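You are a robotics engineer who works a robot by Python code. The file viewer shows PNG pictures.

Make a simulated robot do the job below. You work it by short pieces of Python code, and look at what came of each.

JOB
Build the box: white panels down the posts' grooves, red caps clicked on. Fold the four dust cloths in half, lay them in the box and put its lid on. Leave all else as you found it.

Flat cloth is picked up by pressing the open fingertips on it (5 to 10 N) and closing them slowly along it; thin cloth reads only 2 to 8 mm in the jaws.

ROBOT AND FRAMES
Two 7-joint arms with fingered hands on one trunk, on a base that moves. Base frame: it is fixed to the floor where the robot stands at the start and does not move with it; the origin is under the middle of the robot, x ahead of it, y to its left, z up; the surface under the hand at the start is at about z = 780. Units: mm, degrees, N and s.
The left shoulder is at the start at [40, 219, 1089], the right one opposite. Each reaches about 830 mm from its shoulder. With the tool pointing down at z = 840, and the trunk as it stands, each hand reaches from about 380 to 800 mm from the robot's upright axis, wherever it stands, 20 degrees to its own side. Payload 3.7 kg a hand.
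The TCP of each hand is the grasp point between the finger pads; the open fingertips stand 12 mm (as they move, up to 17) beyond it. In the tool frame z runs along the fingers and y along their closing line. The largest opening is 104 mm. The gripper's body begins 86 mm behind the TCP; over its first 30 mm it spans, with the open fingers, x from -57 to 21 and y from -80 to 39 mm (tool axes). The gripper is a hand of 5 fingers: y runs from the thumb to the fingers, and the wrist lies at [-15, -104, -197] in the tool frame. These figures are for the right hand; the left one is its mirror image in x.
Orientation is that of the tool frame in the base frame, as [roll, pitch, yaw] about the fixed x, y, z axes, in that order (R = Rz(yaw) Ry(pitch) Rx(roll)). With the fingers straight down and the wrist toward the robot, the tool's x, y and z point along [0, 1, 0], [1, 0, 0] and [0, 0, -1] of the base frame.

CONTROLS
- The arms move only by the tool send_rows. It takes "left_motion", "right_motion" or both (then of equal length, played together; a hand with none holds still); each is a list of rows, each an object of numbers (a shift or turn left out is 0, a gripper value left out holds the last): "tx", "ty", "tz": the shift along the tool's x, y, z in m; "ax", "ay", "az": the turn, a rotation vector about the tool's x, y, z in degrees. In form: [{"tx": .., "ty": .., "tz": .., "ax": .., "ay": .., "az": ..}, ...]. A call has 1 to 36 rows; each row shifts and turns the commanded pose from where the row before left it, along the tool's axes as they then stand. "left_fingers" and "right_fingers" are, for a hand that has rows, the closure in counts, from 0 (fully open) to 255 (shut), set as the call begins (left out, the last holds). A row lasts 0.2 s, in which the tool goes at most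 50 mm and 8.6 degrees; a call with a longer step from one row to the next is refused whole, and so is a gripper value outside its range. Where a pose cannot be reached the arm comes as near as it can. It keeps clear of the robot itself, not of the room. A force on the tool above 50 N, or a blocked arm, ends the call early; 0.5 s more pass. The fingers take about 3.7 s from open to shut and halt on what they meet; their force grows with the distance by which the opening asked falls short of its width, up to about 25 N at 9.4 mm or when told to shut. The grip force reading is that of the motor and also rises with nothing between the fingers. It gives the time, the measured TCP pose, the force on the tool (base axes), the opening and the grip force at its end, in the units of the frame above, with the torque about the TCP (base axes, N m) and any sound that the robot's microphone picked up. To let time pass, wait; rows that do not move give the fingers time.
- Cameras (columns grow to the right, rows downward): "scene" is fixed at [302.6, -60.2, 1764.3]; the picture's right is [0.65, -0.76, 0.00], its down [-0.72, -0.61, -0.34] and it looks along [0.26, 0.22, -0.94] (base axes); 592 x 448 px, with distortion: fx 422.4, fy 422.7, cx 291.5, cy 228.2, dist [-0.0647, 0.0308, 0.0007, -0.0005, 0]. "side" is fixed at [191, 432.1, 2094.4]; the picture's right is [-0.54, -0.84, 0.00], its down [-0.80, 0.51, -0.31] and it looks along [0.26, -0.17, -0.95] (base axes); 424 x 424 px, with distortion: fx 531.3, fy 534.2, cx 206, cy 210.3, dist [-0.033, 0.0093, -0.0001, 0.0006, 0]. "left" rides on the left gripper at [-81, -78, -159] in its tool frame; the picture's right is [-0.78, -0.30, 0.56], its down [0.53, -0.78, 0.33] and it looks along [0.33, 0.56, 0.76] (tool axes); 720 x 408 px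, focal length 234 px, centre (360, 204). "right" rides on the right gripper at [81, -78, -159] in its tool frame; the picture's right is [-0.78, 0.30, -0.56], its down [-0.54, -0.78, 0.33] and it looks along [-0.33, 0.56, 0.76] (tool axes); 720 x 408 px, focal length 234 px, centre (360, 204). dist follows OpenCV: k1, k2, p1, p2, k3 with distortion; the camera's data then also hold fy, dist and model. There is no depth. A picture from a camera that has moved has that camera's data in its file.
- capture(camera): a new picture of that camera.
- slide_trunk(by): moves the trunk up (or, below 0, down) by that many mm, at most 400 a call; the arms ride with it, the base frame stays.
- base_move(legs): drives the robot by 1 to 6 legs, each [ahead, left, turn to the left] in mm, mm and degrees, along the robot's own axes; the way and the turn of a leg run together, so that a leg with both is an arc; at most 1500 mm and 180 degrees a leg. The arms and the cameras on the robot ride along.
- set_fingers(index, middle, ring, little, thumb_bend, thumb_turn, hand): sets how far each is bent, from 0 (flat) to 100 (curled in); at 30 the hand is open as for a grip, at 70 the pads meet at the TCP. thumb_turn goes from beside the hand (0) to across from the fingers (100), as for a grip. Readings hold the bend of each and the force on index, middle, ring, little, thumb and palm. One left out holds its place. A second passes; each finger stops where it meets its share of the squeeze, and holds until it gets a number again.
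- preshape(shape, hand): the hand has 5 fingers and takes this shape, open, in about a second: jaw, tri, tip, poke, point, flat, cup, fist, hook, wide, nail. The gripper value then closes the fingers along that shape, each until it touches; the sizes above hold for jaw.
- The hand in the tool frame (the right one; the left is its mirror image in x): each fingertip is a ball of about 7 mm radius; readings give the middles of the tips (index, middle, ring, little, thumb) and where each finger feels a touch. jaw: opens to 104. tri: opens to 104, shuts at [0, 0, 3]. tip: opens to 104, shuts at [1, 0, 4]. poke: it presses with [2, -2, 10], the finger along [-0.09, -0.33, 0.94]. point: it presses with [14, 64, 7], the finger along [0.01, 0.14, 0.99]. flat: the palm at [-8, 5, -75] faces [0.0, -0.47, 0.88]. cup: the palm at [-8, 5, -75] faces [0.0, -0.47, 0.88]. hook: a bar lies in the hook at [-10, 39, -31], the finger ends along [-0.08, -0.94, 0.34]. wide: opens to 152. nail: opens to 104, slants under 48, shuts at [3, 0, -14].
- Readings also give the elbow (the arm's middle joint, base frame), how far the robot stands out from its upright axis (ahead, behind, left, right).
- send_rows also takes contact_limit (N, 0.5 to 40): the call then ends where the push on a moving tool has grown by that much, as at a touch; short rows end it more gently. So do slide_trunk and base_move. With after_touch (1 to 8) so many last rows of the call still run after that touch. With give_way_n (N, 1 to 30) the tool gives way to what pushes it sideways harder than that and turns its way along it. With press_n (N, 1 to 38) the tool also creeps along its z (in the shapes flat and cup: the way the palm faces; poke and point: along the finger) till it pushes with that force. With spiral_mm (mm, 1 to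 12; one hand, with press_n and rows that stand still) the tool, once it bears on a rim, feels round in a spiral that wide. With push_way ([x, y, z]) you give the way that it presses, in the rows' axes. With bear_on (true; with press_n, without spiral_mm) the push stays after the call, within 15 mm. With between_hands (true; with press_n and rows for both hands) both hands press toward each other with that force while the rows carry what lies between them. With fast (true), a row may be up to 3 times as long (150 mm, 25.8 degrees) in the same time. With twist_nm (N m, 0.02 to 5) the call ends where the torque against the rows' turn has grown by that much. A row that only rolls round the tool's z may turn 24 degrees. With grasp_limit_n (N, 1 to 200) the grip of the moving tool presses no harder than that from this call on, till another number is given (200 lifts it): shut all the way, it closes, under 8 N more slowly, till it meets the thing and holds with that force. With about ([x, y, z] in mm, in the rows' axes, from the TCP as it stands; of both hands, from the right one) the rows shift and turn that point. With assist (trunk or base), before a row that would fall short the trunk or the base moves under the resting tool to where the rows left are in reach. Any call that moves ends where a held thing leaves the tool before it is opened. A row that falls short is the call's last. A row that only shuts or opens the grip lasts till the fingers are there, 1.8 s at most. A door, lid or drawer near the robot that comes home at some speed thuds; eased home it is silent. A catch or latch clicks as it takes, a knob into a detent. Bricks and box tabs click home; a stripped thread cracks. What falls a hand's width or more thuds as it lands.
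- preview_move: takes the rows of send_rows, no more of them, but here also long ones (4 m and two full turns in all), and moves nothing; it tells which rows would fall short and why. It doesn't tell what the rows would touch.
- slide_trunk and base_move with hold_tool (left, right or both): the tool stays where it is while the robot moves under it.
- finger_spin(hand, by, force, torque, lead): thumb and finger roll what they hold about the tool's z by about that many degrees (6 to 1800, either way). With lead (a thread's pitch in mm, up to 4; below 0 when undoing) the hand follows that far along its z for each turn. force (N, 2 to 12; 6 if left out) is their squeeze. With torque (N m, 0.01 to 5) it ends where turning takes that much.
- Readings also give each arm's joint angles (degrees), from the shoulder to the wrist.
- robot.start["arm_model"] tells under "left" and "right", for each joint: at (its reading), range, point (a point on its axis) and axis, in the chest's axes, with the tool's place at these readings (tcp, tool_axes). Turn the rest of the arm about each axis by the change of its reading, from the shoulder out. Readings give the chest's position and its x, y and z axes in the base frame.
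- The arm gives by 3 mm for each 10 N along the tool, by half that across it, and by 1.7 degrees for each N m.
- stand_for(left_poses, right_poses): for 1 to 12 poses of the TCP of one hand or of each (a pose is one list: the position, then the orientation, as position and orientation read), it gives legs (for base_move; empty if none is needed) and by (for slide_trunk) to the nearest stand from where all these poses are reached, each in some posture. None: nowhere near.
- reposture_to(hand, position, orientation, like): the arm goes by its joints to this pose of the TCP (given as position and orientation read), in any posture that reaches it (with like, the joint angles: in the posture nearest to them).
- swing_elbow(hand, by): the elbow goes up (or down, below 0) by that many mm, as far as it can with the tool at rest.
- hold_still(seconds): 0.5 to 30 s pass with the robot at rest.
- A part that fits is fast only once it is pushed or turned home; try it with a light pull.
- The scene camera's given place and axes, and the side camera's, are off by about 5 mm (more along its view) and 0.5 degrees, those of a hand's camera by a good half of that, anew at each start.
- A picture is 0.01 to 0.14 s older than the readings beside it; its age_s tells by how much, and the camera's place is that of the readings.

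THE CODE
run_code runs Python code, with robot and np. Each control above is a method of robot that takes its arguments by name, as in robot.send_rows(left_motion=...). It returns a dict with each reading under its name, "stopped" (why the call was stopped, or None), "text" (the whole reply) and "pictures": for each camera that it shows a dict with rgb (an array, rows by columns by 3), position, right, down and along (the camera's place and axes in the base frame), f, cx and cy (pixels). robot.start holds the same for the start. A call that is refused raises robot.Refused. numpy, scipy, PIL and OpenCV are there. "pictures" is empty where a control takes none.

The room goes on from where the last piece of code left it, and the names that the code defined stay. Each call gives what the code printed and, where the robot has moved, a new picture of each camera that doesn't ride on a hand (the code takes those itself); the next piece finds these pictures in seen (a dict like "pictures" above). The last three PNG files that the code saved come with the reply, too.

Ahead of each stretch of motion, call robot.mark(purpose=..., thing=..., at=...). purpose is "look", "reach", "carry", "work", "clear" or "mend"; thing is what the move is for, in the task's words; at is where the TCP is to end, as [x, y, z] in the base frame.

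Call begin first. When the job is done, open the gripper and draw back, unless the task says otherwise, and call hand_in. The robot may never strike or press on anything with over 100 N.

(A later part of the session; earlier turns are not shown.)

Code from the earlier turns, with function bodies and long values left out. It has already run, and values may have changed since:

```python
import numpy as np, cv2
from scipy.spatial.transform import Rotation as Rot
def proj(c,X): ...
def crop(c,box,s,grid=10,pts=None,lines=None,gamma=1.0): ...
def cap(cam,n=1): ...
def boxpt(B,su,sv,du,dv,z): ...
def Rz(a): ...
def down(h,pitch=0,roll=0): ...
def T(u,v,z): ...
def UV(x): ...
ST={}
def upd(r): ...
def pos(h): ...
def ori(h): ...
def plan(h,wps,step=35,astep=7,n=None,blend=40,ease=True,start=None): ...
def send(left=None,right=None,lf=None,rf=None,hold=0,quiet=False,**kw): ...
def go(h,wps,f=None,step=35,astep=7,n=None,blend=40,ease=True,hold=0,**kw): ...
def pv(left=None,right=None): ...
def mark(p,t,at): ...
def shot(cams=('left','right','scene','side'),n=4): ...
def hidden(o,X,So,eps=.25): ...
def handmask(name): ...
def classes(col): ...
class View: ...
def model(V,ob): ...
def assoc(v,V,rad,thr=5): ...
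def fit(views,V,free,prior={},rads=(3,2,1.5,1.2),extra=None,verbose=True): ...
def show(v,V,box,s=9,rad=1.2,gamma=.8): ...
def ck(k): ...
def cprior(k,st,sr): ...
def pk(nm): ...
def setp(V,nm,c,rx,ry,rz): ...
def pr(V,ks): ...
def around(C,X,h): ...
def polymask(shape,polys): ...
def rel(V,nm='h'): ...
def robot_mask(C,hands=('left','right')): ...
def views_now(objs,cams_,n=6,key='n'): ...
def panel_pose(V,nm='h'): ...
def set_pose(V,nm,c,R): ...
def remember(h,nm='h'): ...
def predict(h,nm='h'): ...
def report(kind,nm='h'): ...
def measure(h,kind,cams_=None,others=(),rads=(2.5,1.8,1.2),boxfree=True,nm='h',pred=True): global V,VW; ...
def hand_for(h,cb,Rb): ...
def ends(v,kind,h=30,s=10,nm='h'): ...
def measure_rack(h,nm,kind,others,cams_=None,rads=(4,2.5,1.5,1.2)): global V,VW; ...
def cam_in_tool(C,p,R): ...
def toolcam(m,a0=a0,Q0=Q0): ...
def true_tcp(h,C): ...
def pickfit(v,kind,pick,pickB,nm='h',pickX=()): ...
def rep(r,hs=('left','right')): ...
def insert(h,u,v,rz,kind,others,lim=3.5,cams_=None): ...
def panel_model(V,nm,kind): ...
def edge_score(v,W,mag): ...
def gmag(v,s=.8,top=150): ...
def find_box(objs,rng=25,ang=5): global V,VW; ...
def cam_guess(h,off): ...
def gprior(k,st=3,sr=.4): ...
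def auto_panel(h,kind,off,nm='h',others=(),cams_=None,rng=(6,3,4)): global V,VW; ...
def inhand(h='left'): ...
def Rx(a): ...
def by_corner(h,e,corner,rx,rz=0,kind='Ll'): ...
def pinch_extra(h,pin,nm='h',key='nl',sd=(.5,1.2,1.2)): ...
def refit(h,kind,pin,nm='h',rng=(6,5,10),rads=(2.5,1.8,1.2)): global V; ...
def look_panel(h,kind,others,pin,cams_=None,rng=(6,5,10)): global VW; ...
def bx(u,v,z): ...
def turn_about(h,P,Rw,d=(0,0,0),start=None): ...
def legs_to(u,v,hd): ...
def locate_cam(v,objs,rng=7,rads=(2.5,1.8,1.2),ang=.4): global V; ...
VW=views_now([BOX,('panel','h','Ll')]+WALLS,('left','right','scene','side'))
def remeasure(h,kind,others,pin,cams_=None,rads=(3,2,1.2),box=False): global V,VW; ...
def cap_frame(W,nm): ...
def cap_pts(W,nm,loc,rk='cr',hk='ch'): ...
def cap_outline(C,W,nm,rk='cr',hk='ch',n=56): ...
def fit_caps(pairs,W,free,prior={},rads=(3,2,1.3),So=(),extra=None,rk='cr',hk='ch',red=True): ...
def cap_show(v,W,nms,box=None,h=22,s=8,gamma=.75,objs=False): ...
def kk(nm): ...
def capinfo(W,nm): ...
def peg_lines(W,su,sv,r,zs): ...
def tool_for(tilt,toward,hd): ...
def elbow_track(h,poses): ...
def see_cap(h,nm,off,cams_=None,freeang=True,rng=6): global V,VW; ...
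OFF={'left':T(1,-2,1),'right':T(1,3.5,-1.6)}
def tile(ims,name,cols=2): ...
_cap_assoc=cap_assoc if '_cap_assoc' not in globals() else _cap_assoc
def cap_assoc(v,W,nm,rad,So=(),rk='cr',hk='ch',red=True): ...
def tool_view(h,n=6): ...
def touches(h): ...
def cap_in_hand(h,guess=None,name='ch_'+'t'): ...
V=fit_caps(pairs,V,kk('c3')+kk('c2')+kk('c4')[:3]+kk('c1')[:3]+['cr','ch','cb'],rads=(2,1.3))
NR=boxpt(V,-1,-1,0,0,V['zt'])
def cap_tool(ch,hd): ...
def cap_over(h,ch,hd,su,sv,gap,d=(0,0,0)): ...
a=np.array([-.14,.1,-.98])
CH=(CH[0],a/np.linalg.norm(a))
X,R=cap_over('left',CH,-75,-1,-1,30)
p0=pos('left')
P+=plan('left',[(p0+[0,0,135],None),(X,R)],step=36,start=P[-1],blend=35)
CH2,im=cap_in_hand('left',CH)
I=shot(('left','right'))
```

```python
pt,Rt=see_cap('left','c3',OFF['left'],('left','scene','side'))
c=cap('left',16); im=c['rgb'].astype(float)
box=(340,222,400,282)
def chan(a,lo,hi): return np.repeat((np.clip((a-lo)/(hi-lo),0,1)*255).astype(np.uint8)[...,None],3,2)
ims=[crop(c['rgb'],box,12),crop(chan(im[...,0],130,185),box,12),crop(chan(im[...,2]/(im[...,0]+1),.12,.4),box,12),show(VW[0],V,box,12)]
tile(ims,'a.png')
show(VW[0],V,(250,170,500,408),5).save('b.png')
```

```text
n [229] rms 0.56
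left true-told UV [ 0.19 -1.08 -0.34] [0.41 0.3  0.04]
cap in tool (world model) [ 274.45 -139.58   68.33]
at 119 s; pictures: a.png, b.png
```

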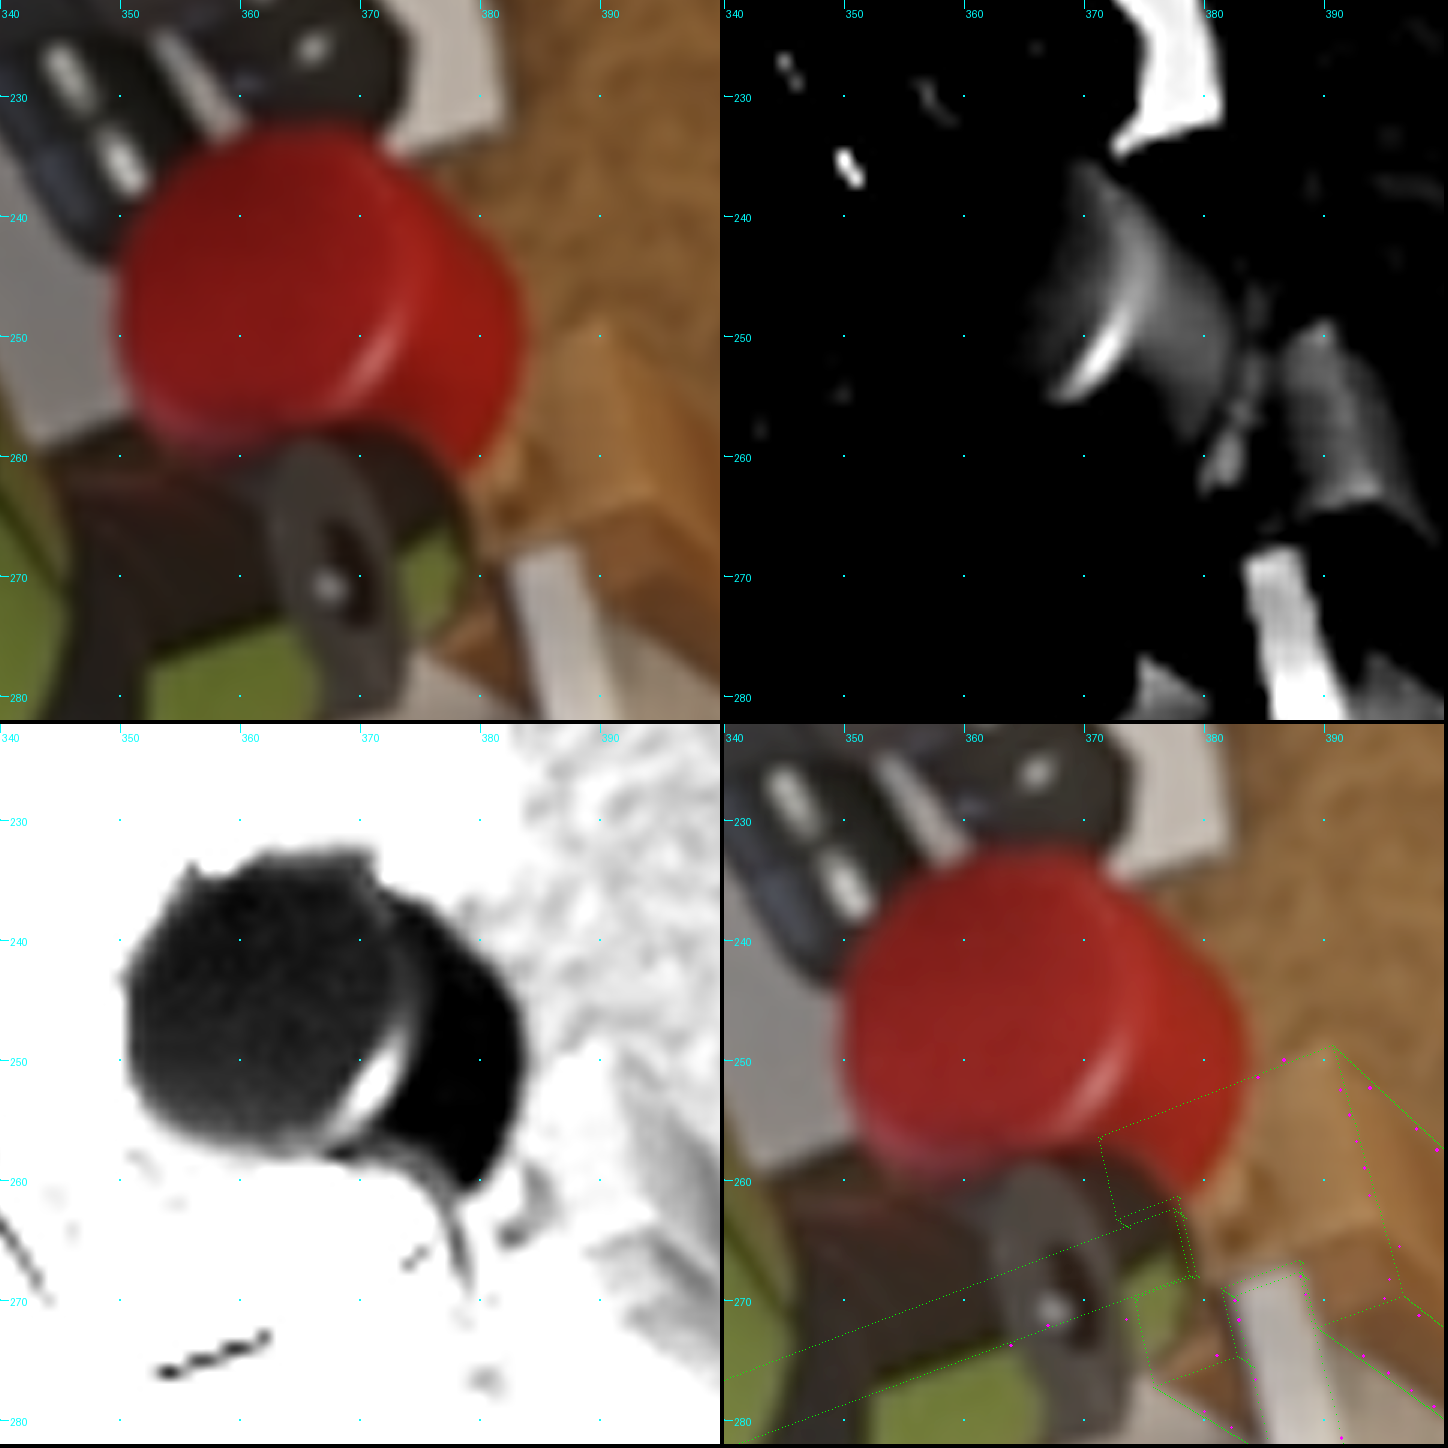

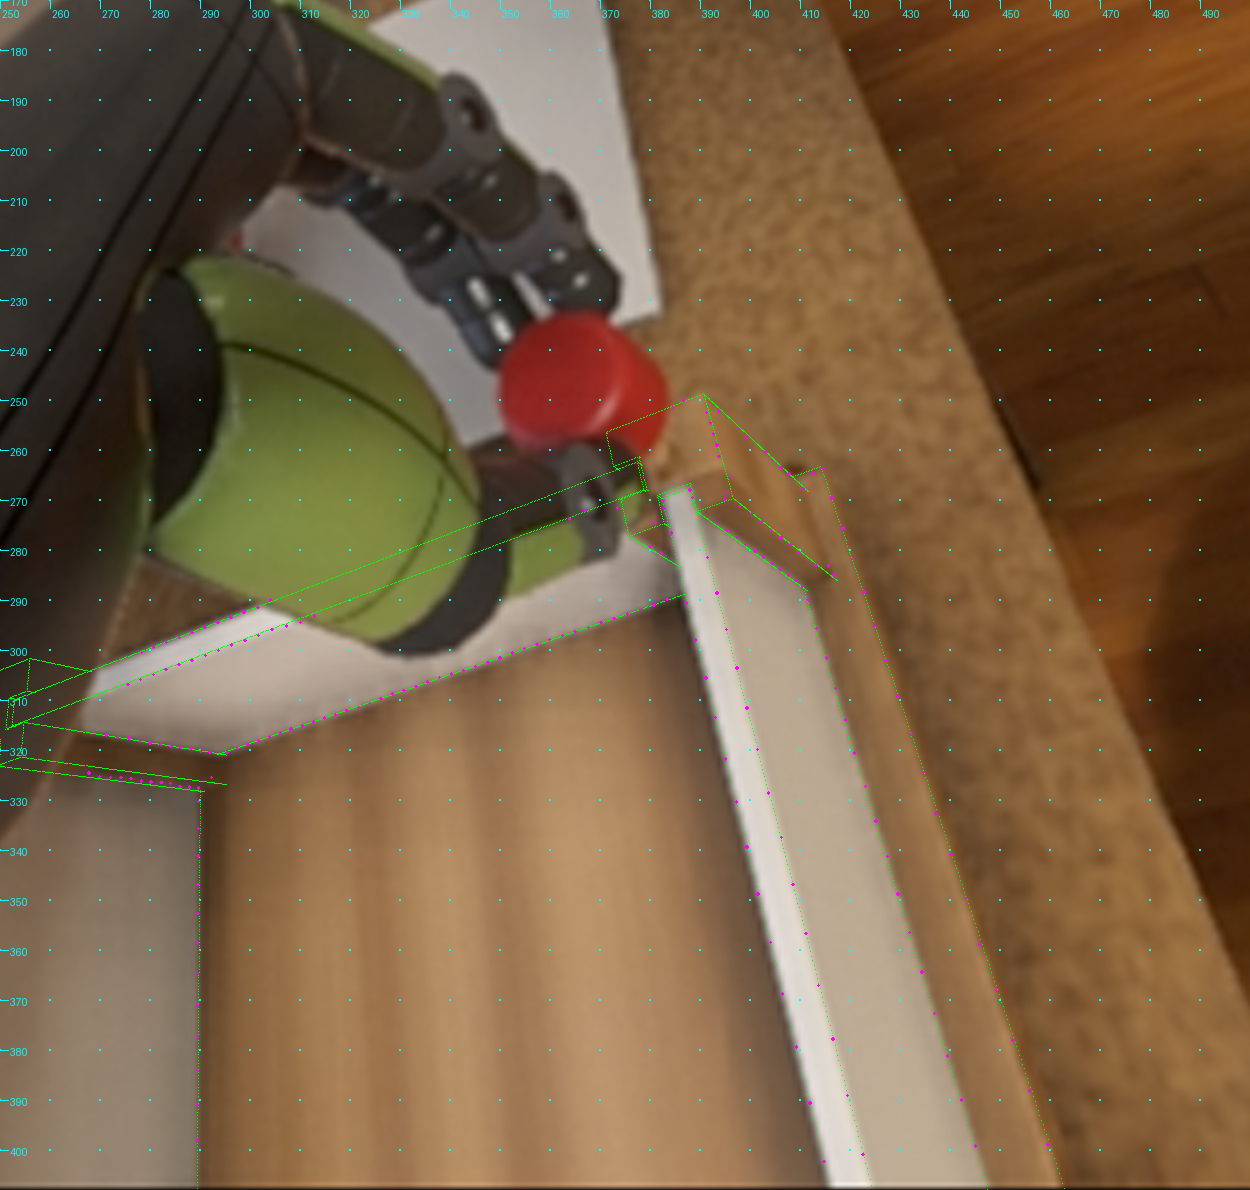

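```python
src='''
def cap_assoc(v,W,nm,rad,So=(),rk='cr',hk='ch',red=True):
    out=_cap_assoc(v,W,nm,rad,So,rk,hk,red)
    if not getattr(v,'ring',False): return out
    C=v.C(W);c,R=cap_frame(W,nm);d=R.T@(C['position']-c);ph=np.arctan2(d[1],d[0]);t=ph+np.linspace(-1.15,1.15,19)
    loc=np.c_[t,np.ones(19),np.full(19,W.get('rb',.45))];p=proj(C,cap_pts(W,nm,loc));tt=proj(C,cap_pts(W,nm,loc+[.01,0,0]))-p;tt/=np.linalg.norm(tt,axis=1)[:,None];nr=np.c_[tt[:,1],-tt[:,0]]
    nr*=np.sign(((p-proj(C,c+R[:,2]*W['ch']/2))*nr).sum(1))[:,None]
    ok=v.mask[p[:,1].round().astype(int).clip(0,v.mask.shape[0]-1),p[:,0].round().astype(int).clip(0,v.mask.shape[1]-1)]==0
    ss=np.arange(-rad-1.5,rad+1.51,.25);pts=p[:,None]+ss[None,:,None]*nr[:,None]
    pr_=cv2.remap(v.img,pts[...,0].astype(np.float32),pts[...,1].astype(np.float32),cv2.INTER_CUBIC)[...,2]
    g=np.maximum(pr_[:,:-5]-pr_[:,5:],0);sc=(ss[5:]+ss[:-5])/2;k=g[:,1:-1].argmax(1)+1;ar=np.arange(19);g0=g[ar,k];den=g[ar,k-1]-2*g0+g[ar,k+1]
    off=sc[k]+.25*np.clip(.5*(g[ar,k-1]-g[ar,k+1])/np.where(den<-1e-6,den,-1e9),-1,1);ok&=(g0>3)&(abs(off)<rad)
    return np.r_[out[0],loc[ok]],np.r_[out[1],(p+off[:,None]*nr)[ok]],np.r_[out[2],nr[ok]],np.r_[out[3],np.minimum(g0/10,1)[ok]*.7]
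'''
exec(src)
ims=[]
for ch_,cb_,rb_ in[(18.5,1.5,.7),(18.5,2.5,.6),(20,2.5,.6),(20,1.5,.7)]:
    V.update(ch=ch_,cb=cb_,rb=rb_); c_,im=cap_in_hand('left',CH2); ims.append(im)
    print('   underside centre',c_[0]-c_[1]*ch_/2)
V.update(cr=12.6,ch=18.5,cb=1.5,rb=.7)
tile(ims,'a.png')
tile([crop(v.C(V),around(v.C(V),pt+Rt@CH2[0],16),18,gamma=.8,pts=[pt+Rt@CH2[0]]) for v in VW[1:]],'b.png')
```

```text
n [55] rms 0.69
cap in tool [ 0.39 -1.91  9.49] axis [-0.14  0.05 -0.99] tilt 8.9 rt 5.0 sd [0.25 0.3  0.54 0.01 0.03] tips along axis [6.38 4.97 5.28]
   underside centre [ 1.72 -2.4  18.63]
n [52] rms 0.59
cap in tool [-0.37 -2.61  7.93] axis [-0.12  0.11 -0.99] tilt 9.1 rt 5.1 sd [0.24 0.28 0.51 0.02 0.02] tips along axis [5.35 4.43 2.76]
   underside centre [ 0.72 -3.59 17.07]
n [55] rms 0.66
cap in tool [ 0.34 -1.94  9.47] axis [-0.14  0.05 -0.99] tilt 8.7 rt 5.0 sd [0.25 0.3  0.54 0.01 0.03] tips along axis [6.29 4.92 5.3 ]
   underside centre [ 1.76 -2.44 19.35]
n [50] rms 0.6
cap in tool [ 0.56 -1.6  10.22] axis [-0.2  -0.07 -0.98] tilt 12.1 rt 5.0 sd [0.34 0.38 0.7  0.02 0.03] tips along axis [5.84 3.44 8.17]
   underside centre [ 2.55 -0.94 19.99]
at 119 s; pictures: a.png, b.png
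```

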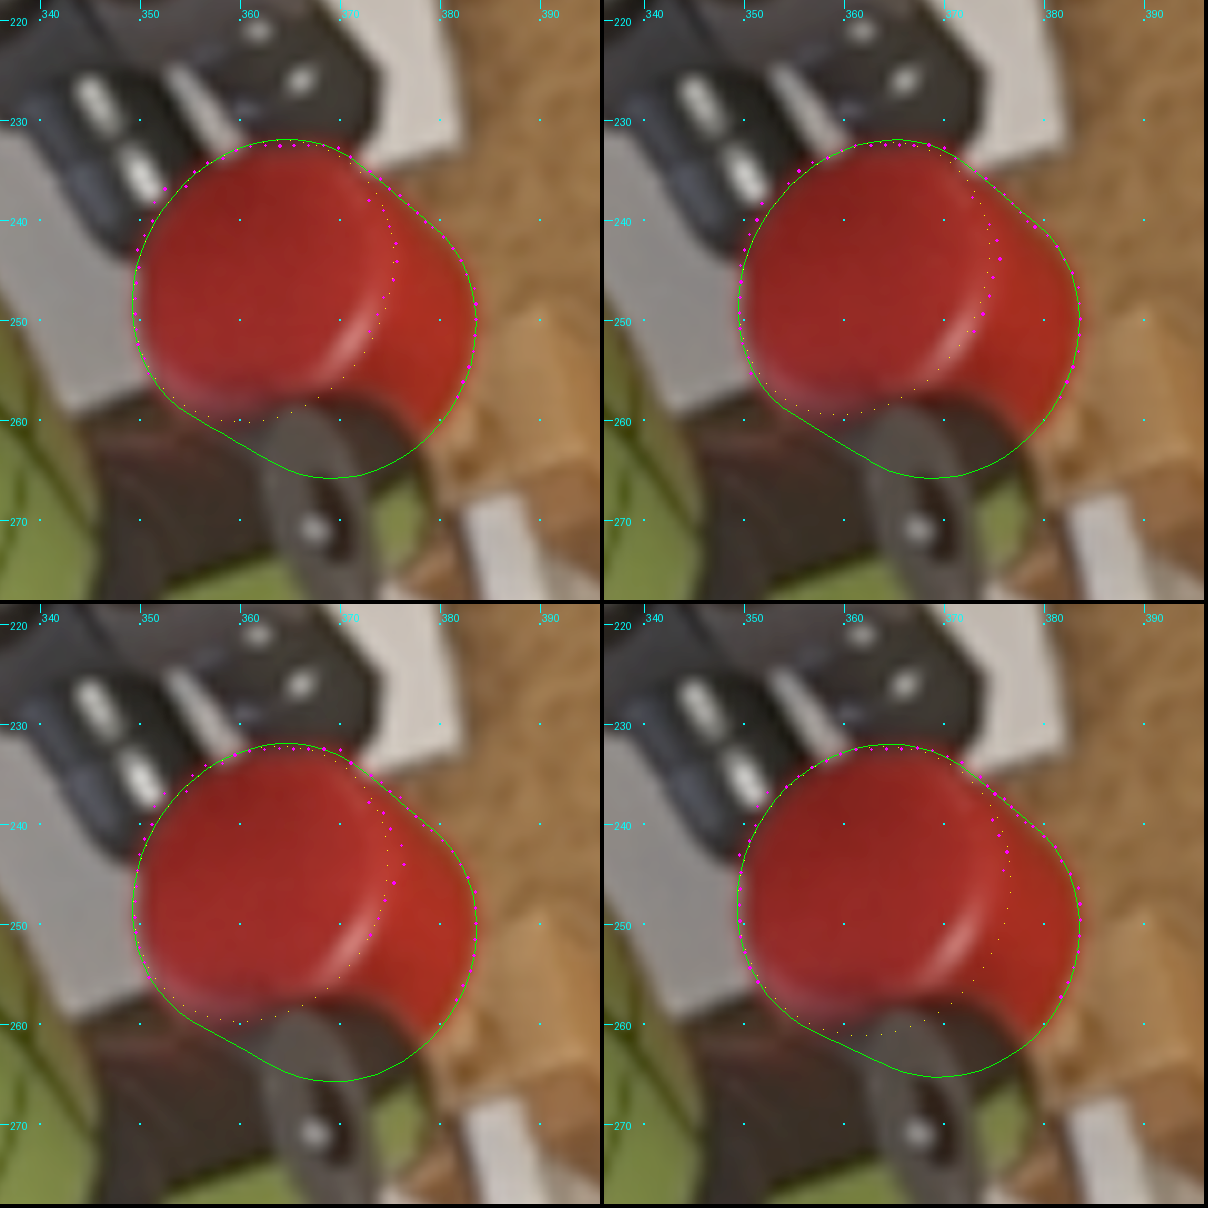

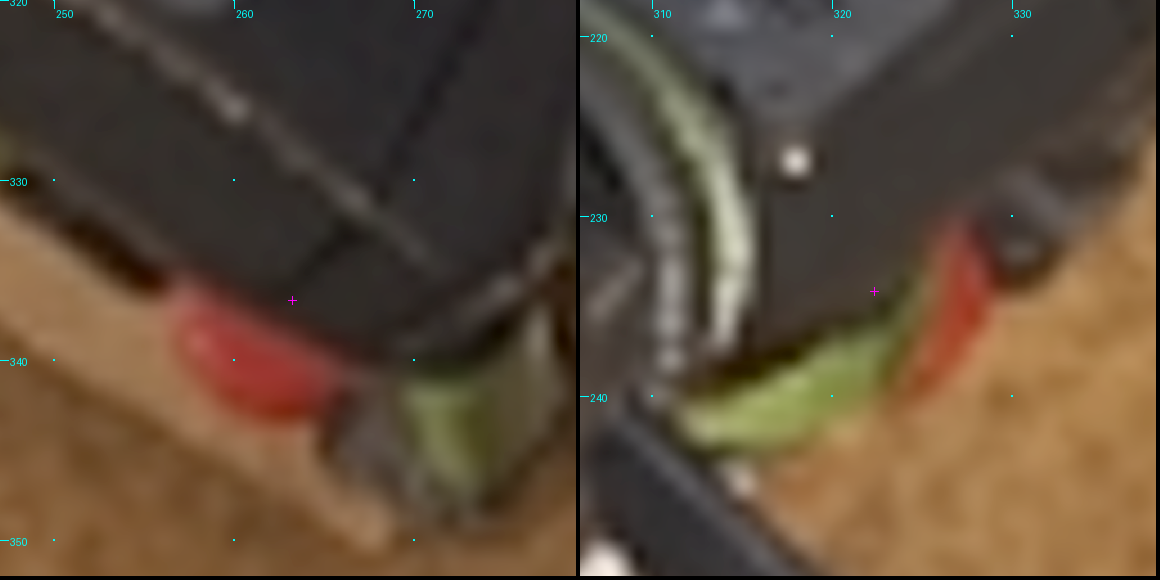

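```python
a=np.array([-.13,.08,-.99]);CH=(np.array([0,-2.3,8.6]),a/np.linalg.norm(a))
def cap_now(h,ch,su,sv):
    u=pos(h)+OFF[h]+ori(h)@(ch[0]-ch[1]*V['ch']/2)-boxpt(V,su,sv,0,0,V['zt']); a=Rz(-V['th'])@ori(h)@ch[1]
    print('  underside rel. post (box axes)',Rz(-V['th'])@u,'axis',a.round(3).tolist())
cap_now('left',CH,-1,-1)
X1,R=cap_over('left',CH,-75,-1,-1,13); X0,_=cap_over('left',CH,-75,-1,-1,-1)
mark('carry','red cap',X0)
go('left',[(X1,R)],step=10,quiet=True); cap_now('left',CH,-1,-1)
r=go('left',[(X0,R)],step=2,ease=False,contact_limit=3); cap_now('left',CH,-1,-1)
print(ST['left_fingertips'])
c_,im=cap_in_hand('left',CH)
pt,Rt=see_cap('left','c3',OFF['left'],('left',)); cap_now('left',CH,-1,-1)
tile([im,show(VW[0],V,(340,222,400,282),10)],'a.png')
```

```text
underside rel. post (box axes) [-0.45 -0.9  28.95] axis [0.013, 0.023, 1.0]
  underside rel. post (box axes) [ 0.25  0.08 12.95] axis [-0.003, -0.001, 1.0]
STOPPED: stopped in row 7 (left hand): the force on the tool changed by as much as was asked; the commanded pose now lies on the row's line, as far along as the tool got
t=122.0 left p=[328.7  29.9 885.1] uv=[329.33 -21.89] head=-74.71 z=[-0.102, -0.11, -0.989] F=[0.1, -0.3, 1.1] M=[0.0, -0.01, 0.01] w=13.2 gf=21.9 ff=[12.4, 8.9, 0.0, 0.1, 19.3, 0.0] q=[102.2, 9.5, -106.9, 99.8, 107.8, -31.8, -0.8]
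  > left_touch: [[-8.6, 8.9, 4.3], [6.7, 9.1, 4.0], -, -, [0.2, -13.8, 4.0]]
  > left joints allow a turn about the tool's z of: [100.0, -10.0]
  > stopped in row 7 (left hand): the force on the tool changed by as much as was asked; the commanded pose now lies on the row's line, as far along as the tool got
  elbow left [ 314.64  382.69 1151.1 ]
  underside rel. post (box axes) [0.77 0.18 1.65] axis [-0.003, -0.001, 1.0]
[[-10.9, 12.1, 3.6], [8.9, 13.3, 3.6], [24.6, -3.7, -65.9], [37.0, -4.7, -70.9], [-1.0, -19.5, 3.4]]
n [57] rms 0.67
cap in tool [-0.24 -2.34  8.73] axis [-0.09  0.05 -0.99] tilt 5.9 rt 5.1 sd [0.26 0.31 0.54 0.01 0.02] tips along axis [6.74 4.97 4.59]
n [157] rms 0.61
left true-told UV [ 0.3  -0.75 -0.19] [0.19 0.28 0.01]
cap in tool (world model) [ 267.53 -137.37   48.91]
  underside rel. post (box axes) [0.89 0.51 1.81] axis [-0.003, -0.001, 1.0]
at 122 s; pictures: scene, side, a.png
```

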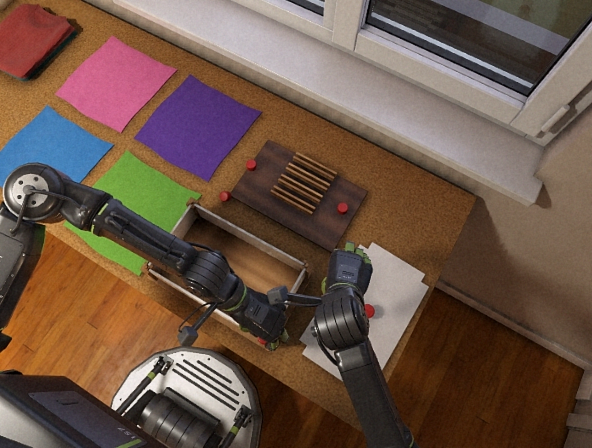

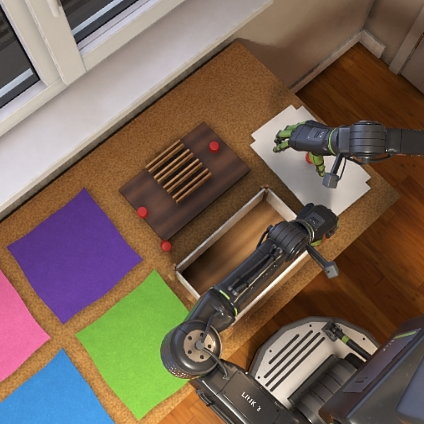

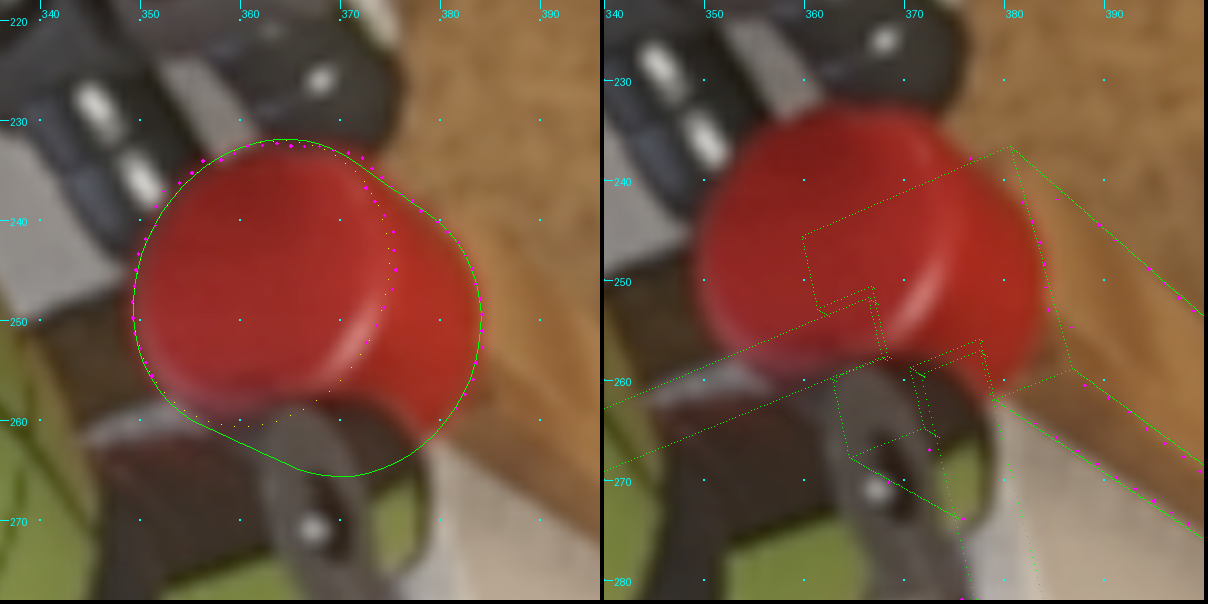

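```python
def press(h,N,n=5,way=(0,0,-1.),**kw):
    w=ori(h).T@np.array(way,float)
    r=upd(robot.send_rows(**{h+'_motion':[{'tx':0.}]*n},press_n=N,push_way=[round(float(x),4) for x in w],**kw)); rep(r,(h,)); return r
mark('work','red cap',pos('left')-[0,0,2])
r=press('left',22,5); cap_now('left',CH,-1,-1); print(ST['left_fingertips'])
c_,im=cap_in_hand('left',CH)
pt,Rt=see_cap('left','c3',OFF['left'],('left',)); cap_now('left',c_,-1,-1)
tile([im,show(VW[0],V,(340,222,400,282),10)],'a.png')
```

```text
t=123.4 left p=[329.8  29.  880.8] uv=[330.28 -22.95] head=-74.54 z=[-0.095, -0.121, -0.988] F=[1.4, 2.0, 19.0] M=[0.0, -0.01, 0.03] w=14.5 gf=25.2 ff=[12.5, 13.8, 0.1, 0.0, 27.2, 0.0] q=[101.5, 9.4, -107.2, 99.5, 106.8, -30.9, -0.6]
  > left_mean force: [0.8, 1.11, 15.12]
  > left_touch: [[-8.9, 8.6, 3.9], [6.0, 6.5, 5.2], -, -, [-4.1, -15.1, 2.0]]
  > right_mean force: [-0.07, -0.2, -0.08]
  > left joints allow a turn about the tool's z of: [100.0, 0.0]
  elbow left [ 315.88  382.19 1147.1 ]
  underside rel. post (box axes) [ 1.88 -0.79 -2.51] axis [-0.007, 0.011, 1.0]
[[-11.0, 13.0, 4.3], [8.9, 11.2, 2.0], [24.6, -3.7, -65.9], [37.0, -4.7, -70.9], [-5.7, -19.3, 2.7]]
n [52] rms 0.63
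cap in tool [-2.48 -2.48  4.77] axis [-0.11  0.07 -0.99] tilt 7.4 rt 5.0 sd [0.24 0.31 0.52 0.01 0.02] tips along axis [2.5  2.54 1.16]
n [144] rms 0.53
left true-told UV [ 0.64 -0.29  1.34] [0.26 0.75 0.04]
cap in tool (world model) [ 266.55 -137.53   43.93]
  underside rel. post (box axes) [ 0.   -0.05  3.09] axis [0.016, 0.02, 1.0]
at 123 s; pictures: scene, side, a.png
```

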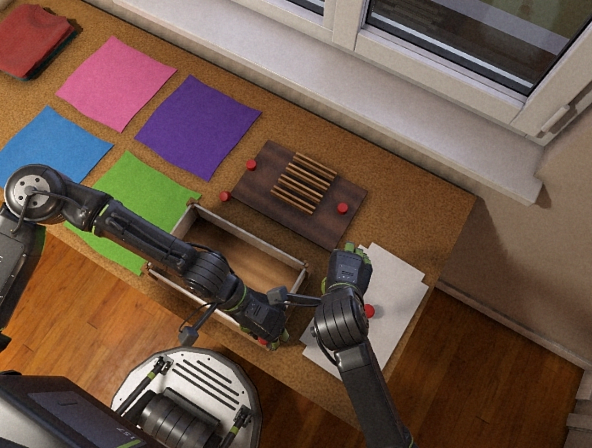

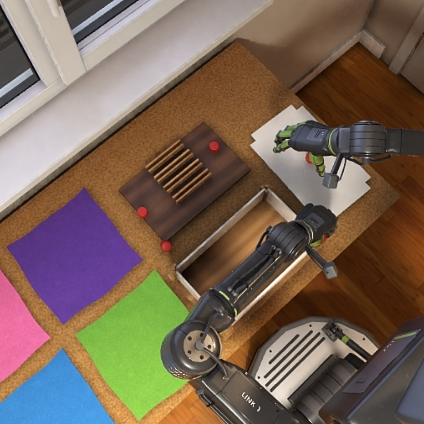

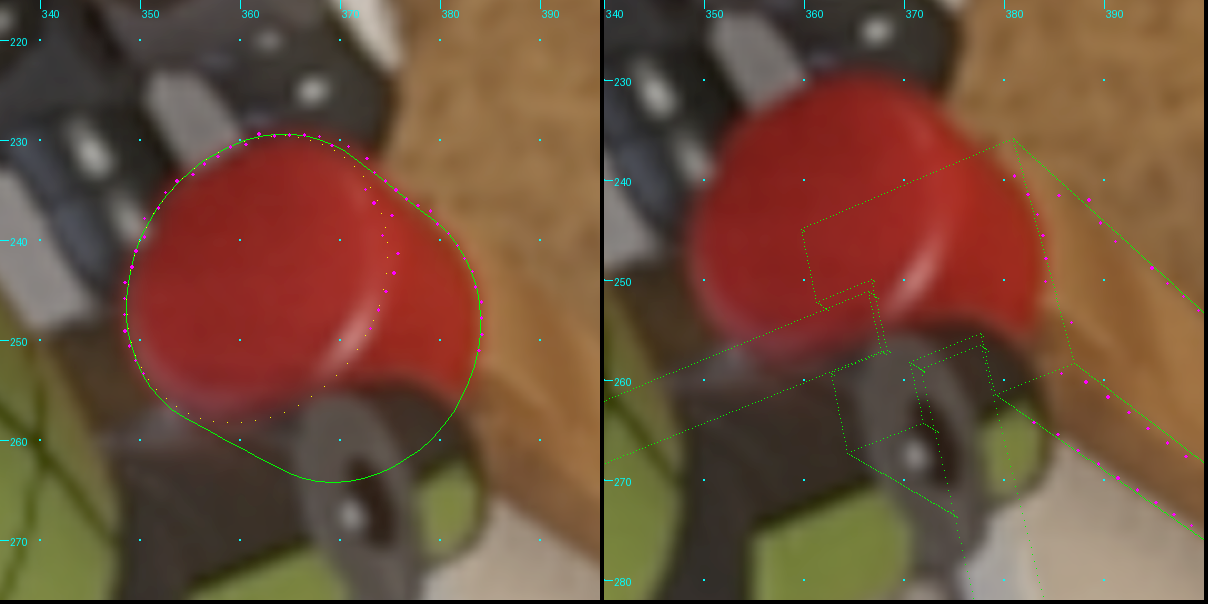

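```python
CH=c_
r=press('left',35,5); cap_now('left',CH,-1,-1); print(ST['left_fingertips'])
c_,im=cap_in_hand('left',CH)
pt,Rt=see_cap('left','c3',OFF['left'],('left',)); cap_now('left',c_,-1,-1)
tile([im,show(VW[0],V,(340,222,400,282),10)],'a.png')
```

```text
t=124.6 left p=[329.9  29.6 878.9] uv=[330.47 -22.37] head=-74.46 z=[-0.092, -0.12, -0.989] F=[0.8, 4.7, 35.3] M=[0.31, 0.12, -0.02] w=15.2 gf=25.6 ff=[13.5, 14.5, 0.1, 0.0, 53.9, 0.0] q=[101.1, 9.3, -107.3, 99.3, 106.3, -30.8, -0.5]
  > left_mean force: [0.33, 4.07, 30.3]
  > left_touch: [[-8.4, 9.4, 4.3], [6.9, 8.5, 3.6], -, -, [-2.8, -17.0, 5.2]]
  > right_mean force: [-0.14, -0.23, -0.18]
  > left joints allow a turn about the tool's z of: [100.0, 0.0]
  > heard: snap
  elbow left [ 315.65  381.42 1145.1 ]
  underside rel. post (box axes) [0.25 0.52 1.18] axis [0.013, 0.02, 1.0]
[[-11.0, 13.0, 4.3], [8.9, 11.2, 2.0], [24.6, -3.7, -65.9], [37.0, -4.7, -70.9], [-5.2, -18.0, 1.8]]
n [49] rms 0.54
cap in tool [-2.04 -2.    4.74] axis [-0.11  0.08 -0.99] tilt 7.9 rt 4.5 sd [0.26 0.33 0.55 0.01 0.02] tips along axis [2.62 2.49 2.03]
n [140] rms 0.55
left true-told UV [ 0.38 -0.22  1.17] [ 0.    0.56 -0.02]
cap in tool (world model) [ 265.96 -137.06   42.73]
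  underside rel. post (box axes) [0.54 0.22 1.03] axis [0.005, 0.015, 1.0]
at 125 s; pictures: scene, side, a.png
```

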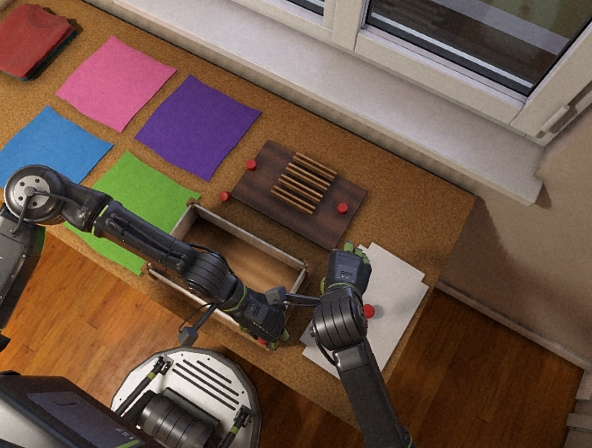

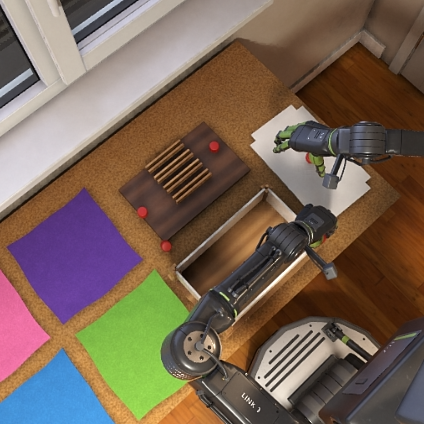

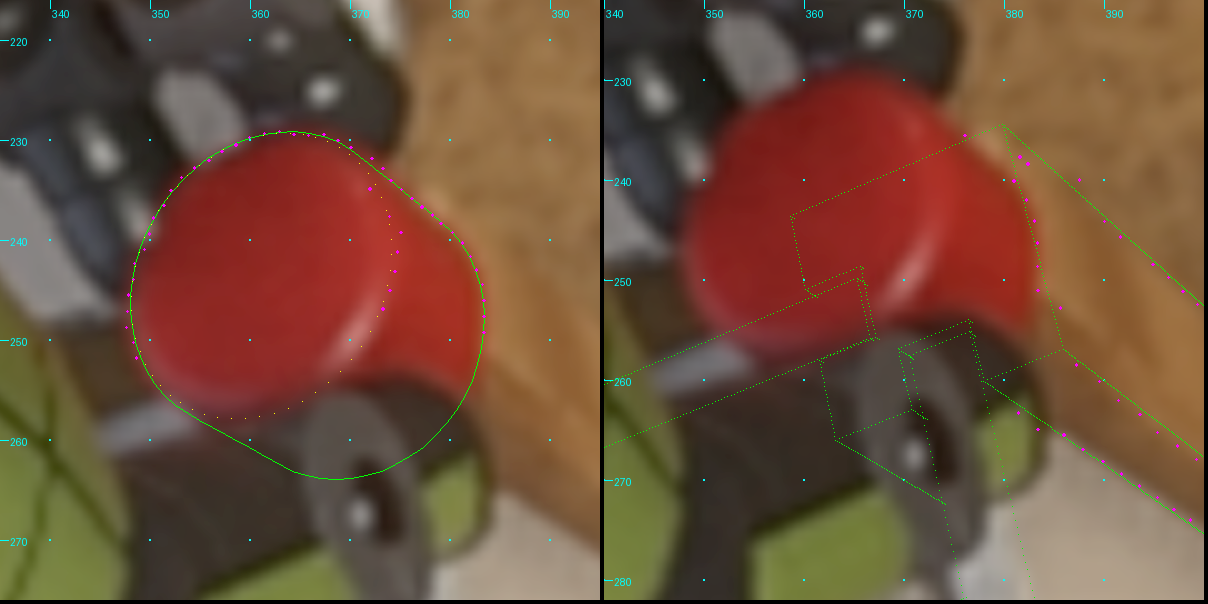

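```python
CH=c_
p0=pos('left'); mark('work','red cap',p0+[0,0,5])
r=go('left',[(p0+[0,0,5],None)],n=3,ease=False,hold=2); print(ST['left_fingertips'])
c_,im=cap_in_hand('left',CH)
pt,Rt=see_cap('left','c3',OFF['left'],('left',)); cap_now('left',c_,-1,-1)
tile([im,show(VW[0],V,(340,222,400,282),10)],'a.png')
```

```text
t=125.7 left p=[330.   29.2 879. ] uv=[330.51 -22.78] head=-74.58 z=[-0.095, -0.117, -0.989] F=[0.0, 2.8, 26.0] M=[0.21, 0.06, 0.03] w=14.9 gf=25.0 ff=[13.7, 13.4, 0.1, 0.0, 41.7, 0.0] q=[100.9, 9.3, -106.9, 99.2, 106.2, -31.4, -0.5]
  > left_mean force: [0.01, 2.67, 25.84]
  > left_touch: [[-8.0, 9.1, 3.7], [6.7, 6.8, 4.6], -, -, [-3.7, -16.5, 5.0]]
  > right_mean force: [-0.05, -0.15, -0.23]
  > left joints allow a turn about the tool's z of: [100.0, 0.0]
  elbow left [ 315.69  382.32 1144.1 ]
[[-11.0, 13.0, 4.3], [8.9, 11.2, 2.0], [24.6, -3.7, -65.9], [37.0, -4.7, -70.9], [-4.8, -19.3, 2.7]]
n [52] rms 0.53
cap in tool [-2.06 -2.44  4.8 ] axis [-0.12  0.08 -0.99] tilt 8.3 rt 4.9 sd [0.24 0.31 0.52 0.01 0.02] tips along axis [2.81 2.56 1.06]
n [138] rms 0.6
left true-told UV [ 0.41 -0.4   0.95] [0.06 0.54 0.05]
cap in tool (world model) [ 265.97 -137.48   42.84]
  underside rel. post (box axes) [0.55 0.14 0.82] axis [0.002, 0.008, 1.0]
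at 126 s; pictures: scene, side, a.png
```

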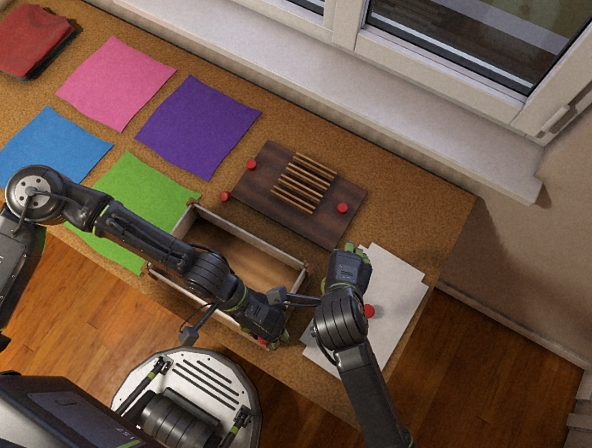

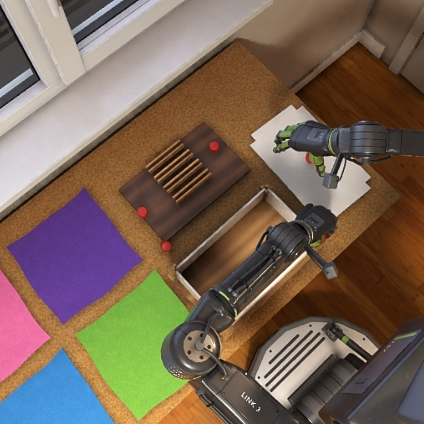

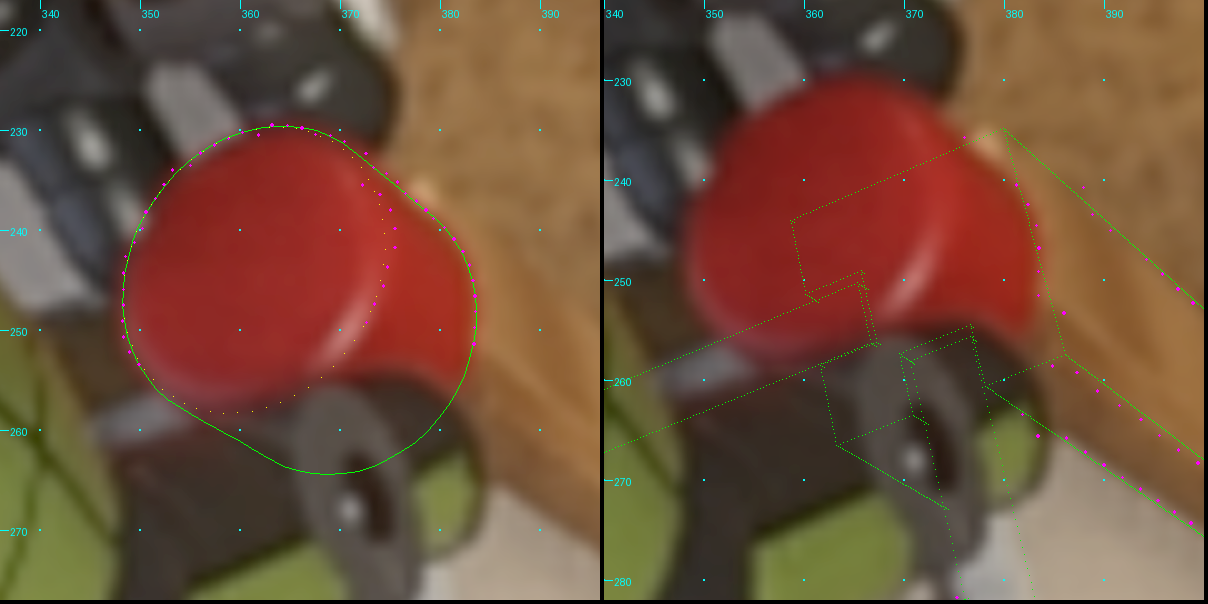

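```python
p0=pos('left')
r=go('left',[(p0+[0,0,14],None)],n=4,ease=False,hold=2); print(ST['left_fingertips'])
c_,im=cap_in_hand('left',CH)
pt,Rt=see_cap('left','c3',OFF['left'],('left',)); cap_now('left',c_,-1,-1)
tile([im,show(VW[0],V,(340,222,400,282),10)],'a.png')
```

```text
t=127.2 left p=[329.5  29.5 880.5] uv=[330.06 -22.41] head=-74.72 z=[-0.098, -0.111, -0.989] F=[2.3, -0.2, 2.0] M=[-0.05, -0.04, 0.05] w=14.2 gf=24.8 ff=[13.0, 13.4, 0.0, 0.0, 25.0, 0.0] q=[101.2, 9.5, -106.6, 99.7, 106.1, -31.9, -0.1]
  > left_mean force: [2.45, 0.22, 2.25]
  > left_touch: [[-9.2, 9.4, 3.8], [6.9, 7.9, 4.3], -, -, [-3.7, -15.5, 1.7]]
  > right_mean force: [0.02, -0.29, -0.14]
  > left joints allow a turn about the tool's z of: [100.0, -10.0]
  elbow left [ 315.75  383.32 1145.  ]
[[-11.0, 13.0, 4.3], [8.9, 11.2, 2.0], [24.6, -3.7, -65.9], [37.0, -4.7, -70.9], [-4.0, -18.8, 2.6]]
n [53] rms 0.56
cap in tool [-1.59 -2.2   5.79] axis [-0.1   0.04 -0.99] tilt 6.5 rt 4.7 sd [0.25 0.31 0.52 0.01 0.02] tips along axis [3.1  3.21 2.75]
n [136] rms 0.54
left true-told UV [ 0.43 -0.08  1.17] [-0.05  0.63  0.07]
cap in tool (world model) [ 266.54 -136.99   44.29]
  underside rel. post (box axes) [0.39 0.28 1.55] axis [0.015, 0.042, 0.999]
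at 127 s; pictures: scene, side, a.png
```

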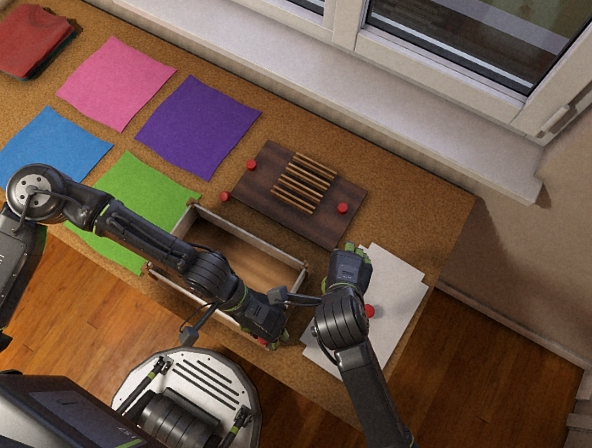

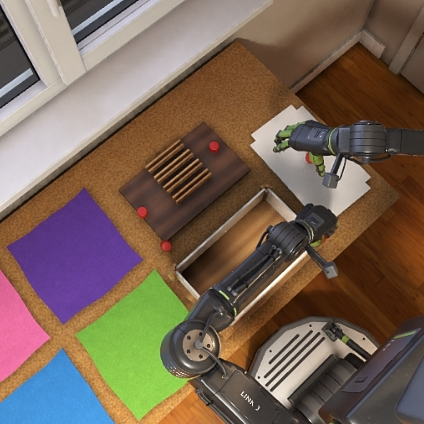

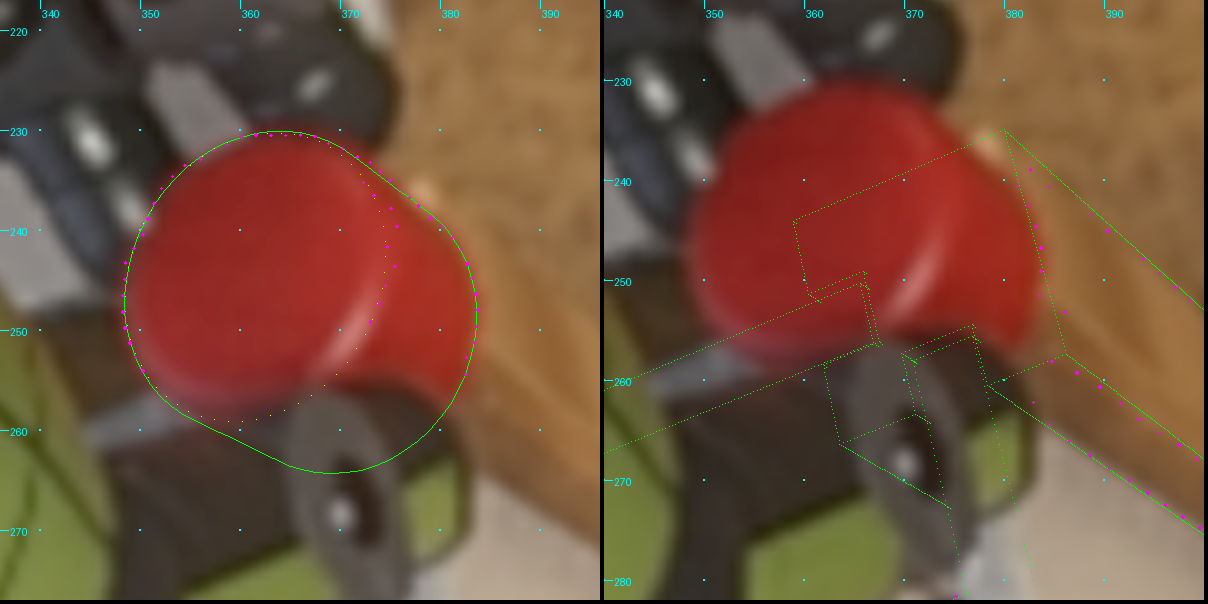

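```python
p0=pos('left')
r=go('left',[(p0+[0,0,3.5],None)],n=2,ease=False,hold=2); print(ST['left_fingertips'])
c_,im=cap_in_hand('left',CH)
pt,Rt=see_cap('left','c3',OFF['left'],('left',)); cap_now('left',c_,-1,-1)
tile([im,show(VW[0],V,(340,222,400,282),10)],'a.png')
```

```text
t=128.1 left p=[328.8  29.9 881.3] uv=[329.43 -21.9 ] head=-74.73 z=[-0.101, -0.108, -0.989] F=[1.6, 0.4, -3.1] M=[-0.04, -0.06, 0.04] w=13.2 gf=25.2 ff=[13.2, 15.1, 0.1, 0.0, 24.0, 0.1] q=[101.3, 9.6, -106.4, 99.9, 106.2, -32.2, 0.0]
  > left_mean force: [1.94, -0.16, -2.85]
  > left_touch: [[-9.0, 9.1, 3.7], [5.5, 8.3, 4.6], -, -, [-4.1, -15.1, 3.2]]
  > right_mean force: [0.0, -0.29, -0.15]
  > left joints allow a turn about the tool's z of: [100.0, -10.0]
  elbow left [ 316.05  383.28 1146.1 ]
[[-11.0, 13.0, 4.3], [7.4, 10.8, 2.8], [24.6, -3.7, -65.9], [37.0, -4.7, -70.9], [-4.0, -18.8, 2.6]]
n [54] rms 0.61
cap in tool [-2.78 -2.79  5.9 ] axis [-0.11  0.06 -0.99] tilt 7.3 rt 4.5 sd [0.25 0.31 0.53 0.01 0.02] tips along axis [3.45 2.73 2.46]
n [143] rms 0.58
left true-told UV [ 1.95 -0.52  1.43] [-0.07  0.69  0.29]
cap in tool (world model) [ 266.46 -135.91   45.2 ]
  underside rel. post (box axes) [0.06 1.03 2.61] axis [0.011, 0.02, 1.0]
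at 128 s; pictures: scene, side, a.png
```

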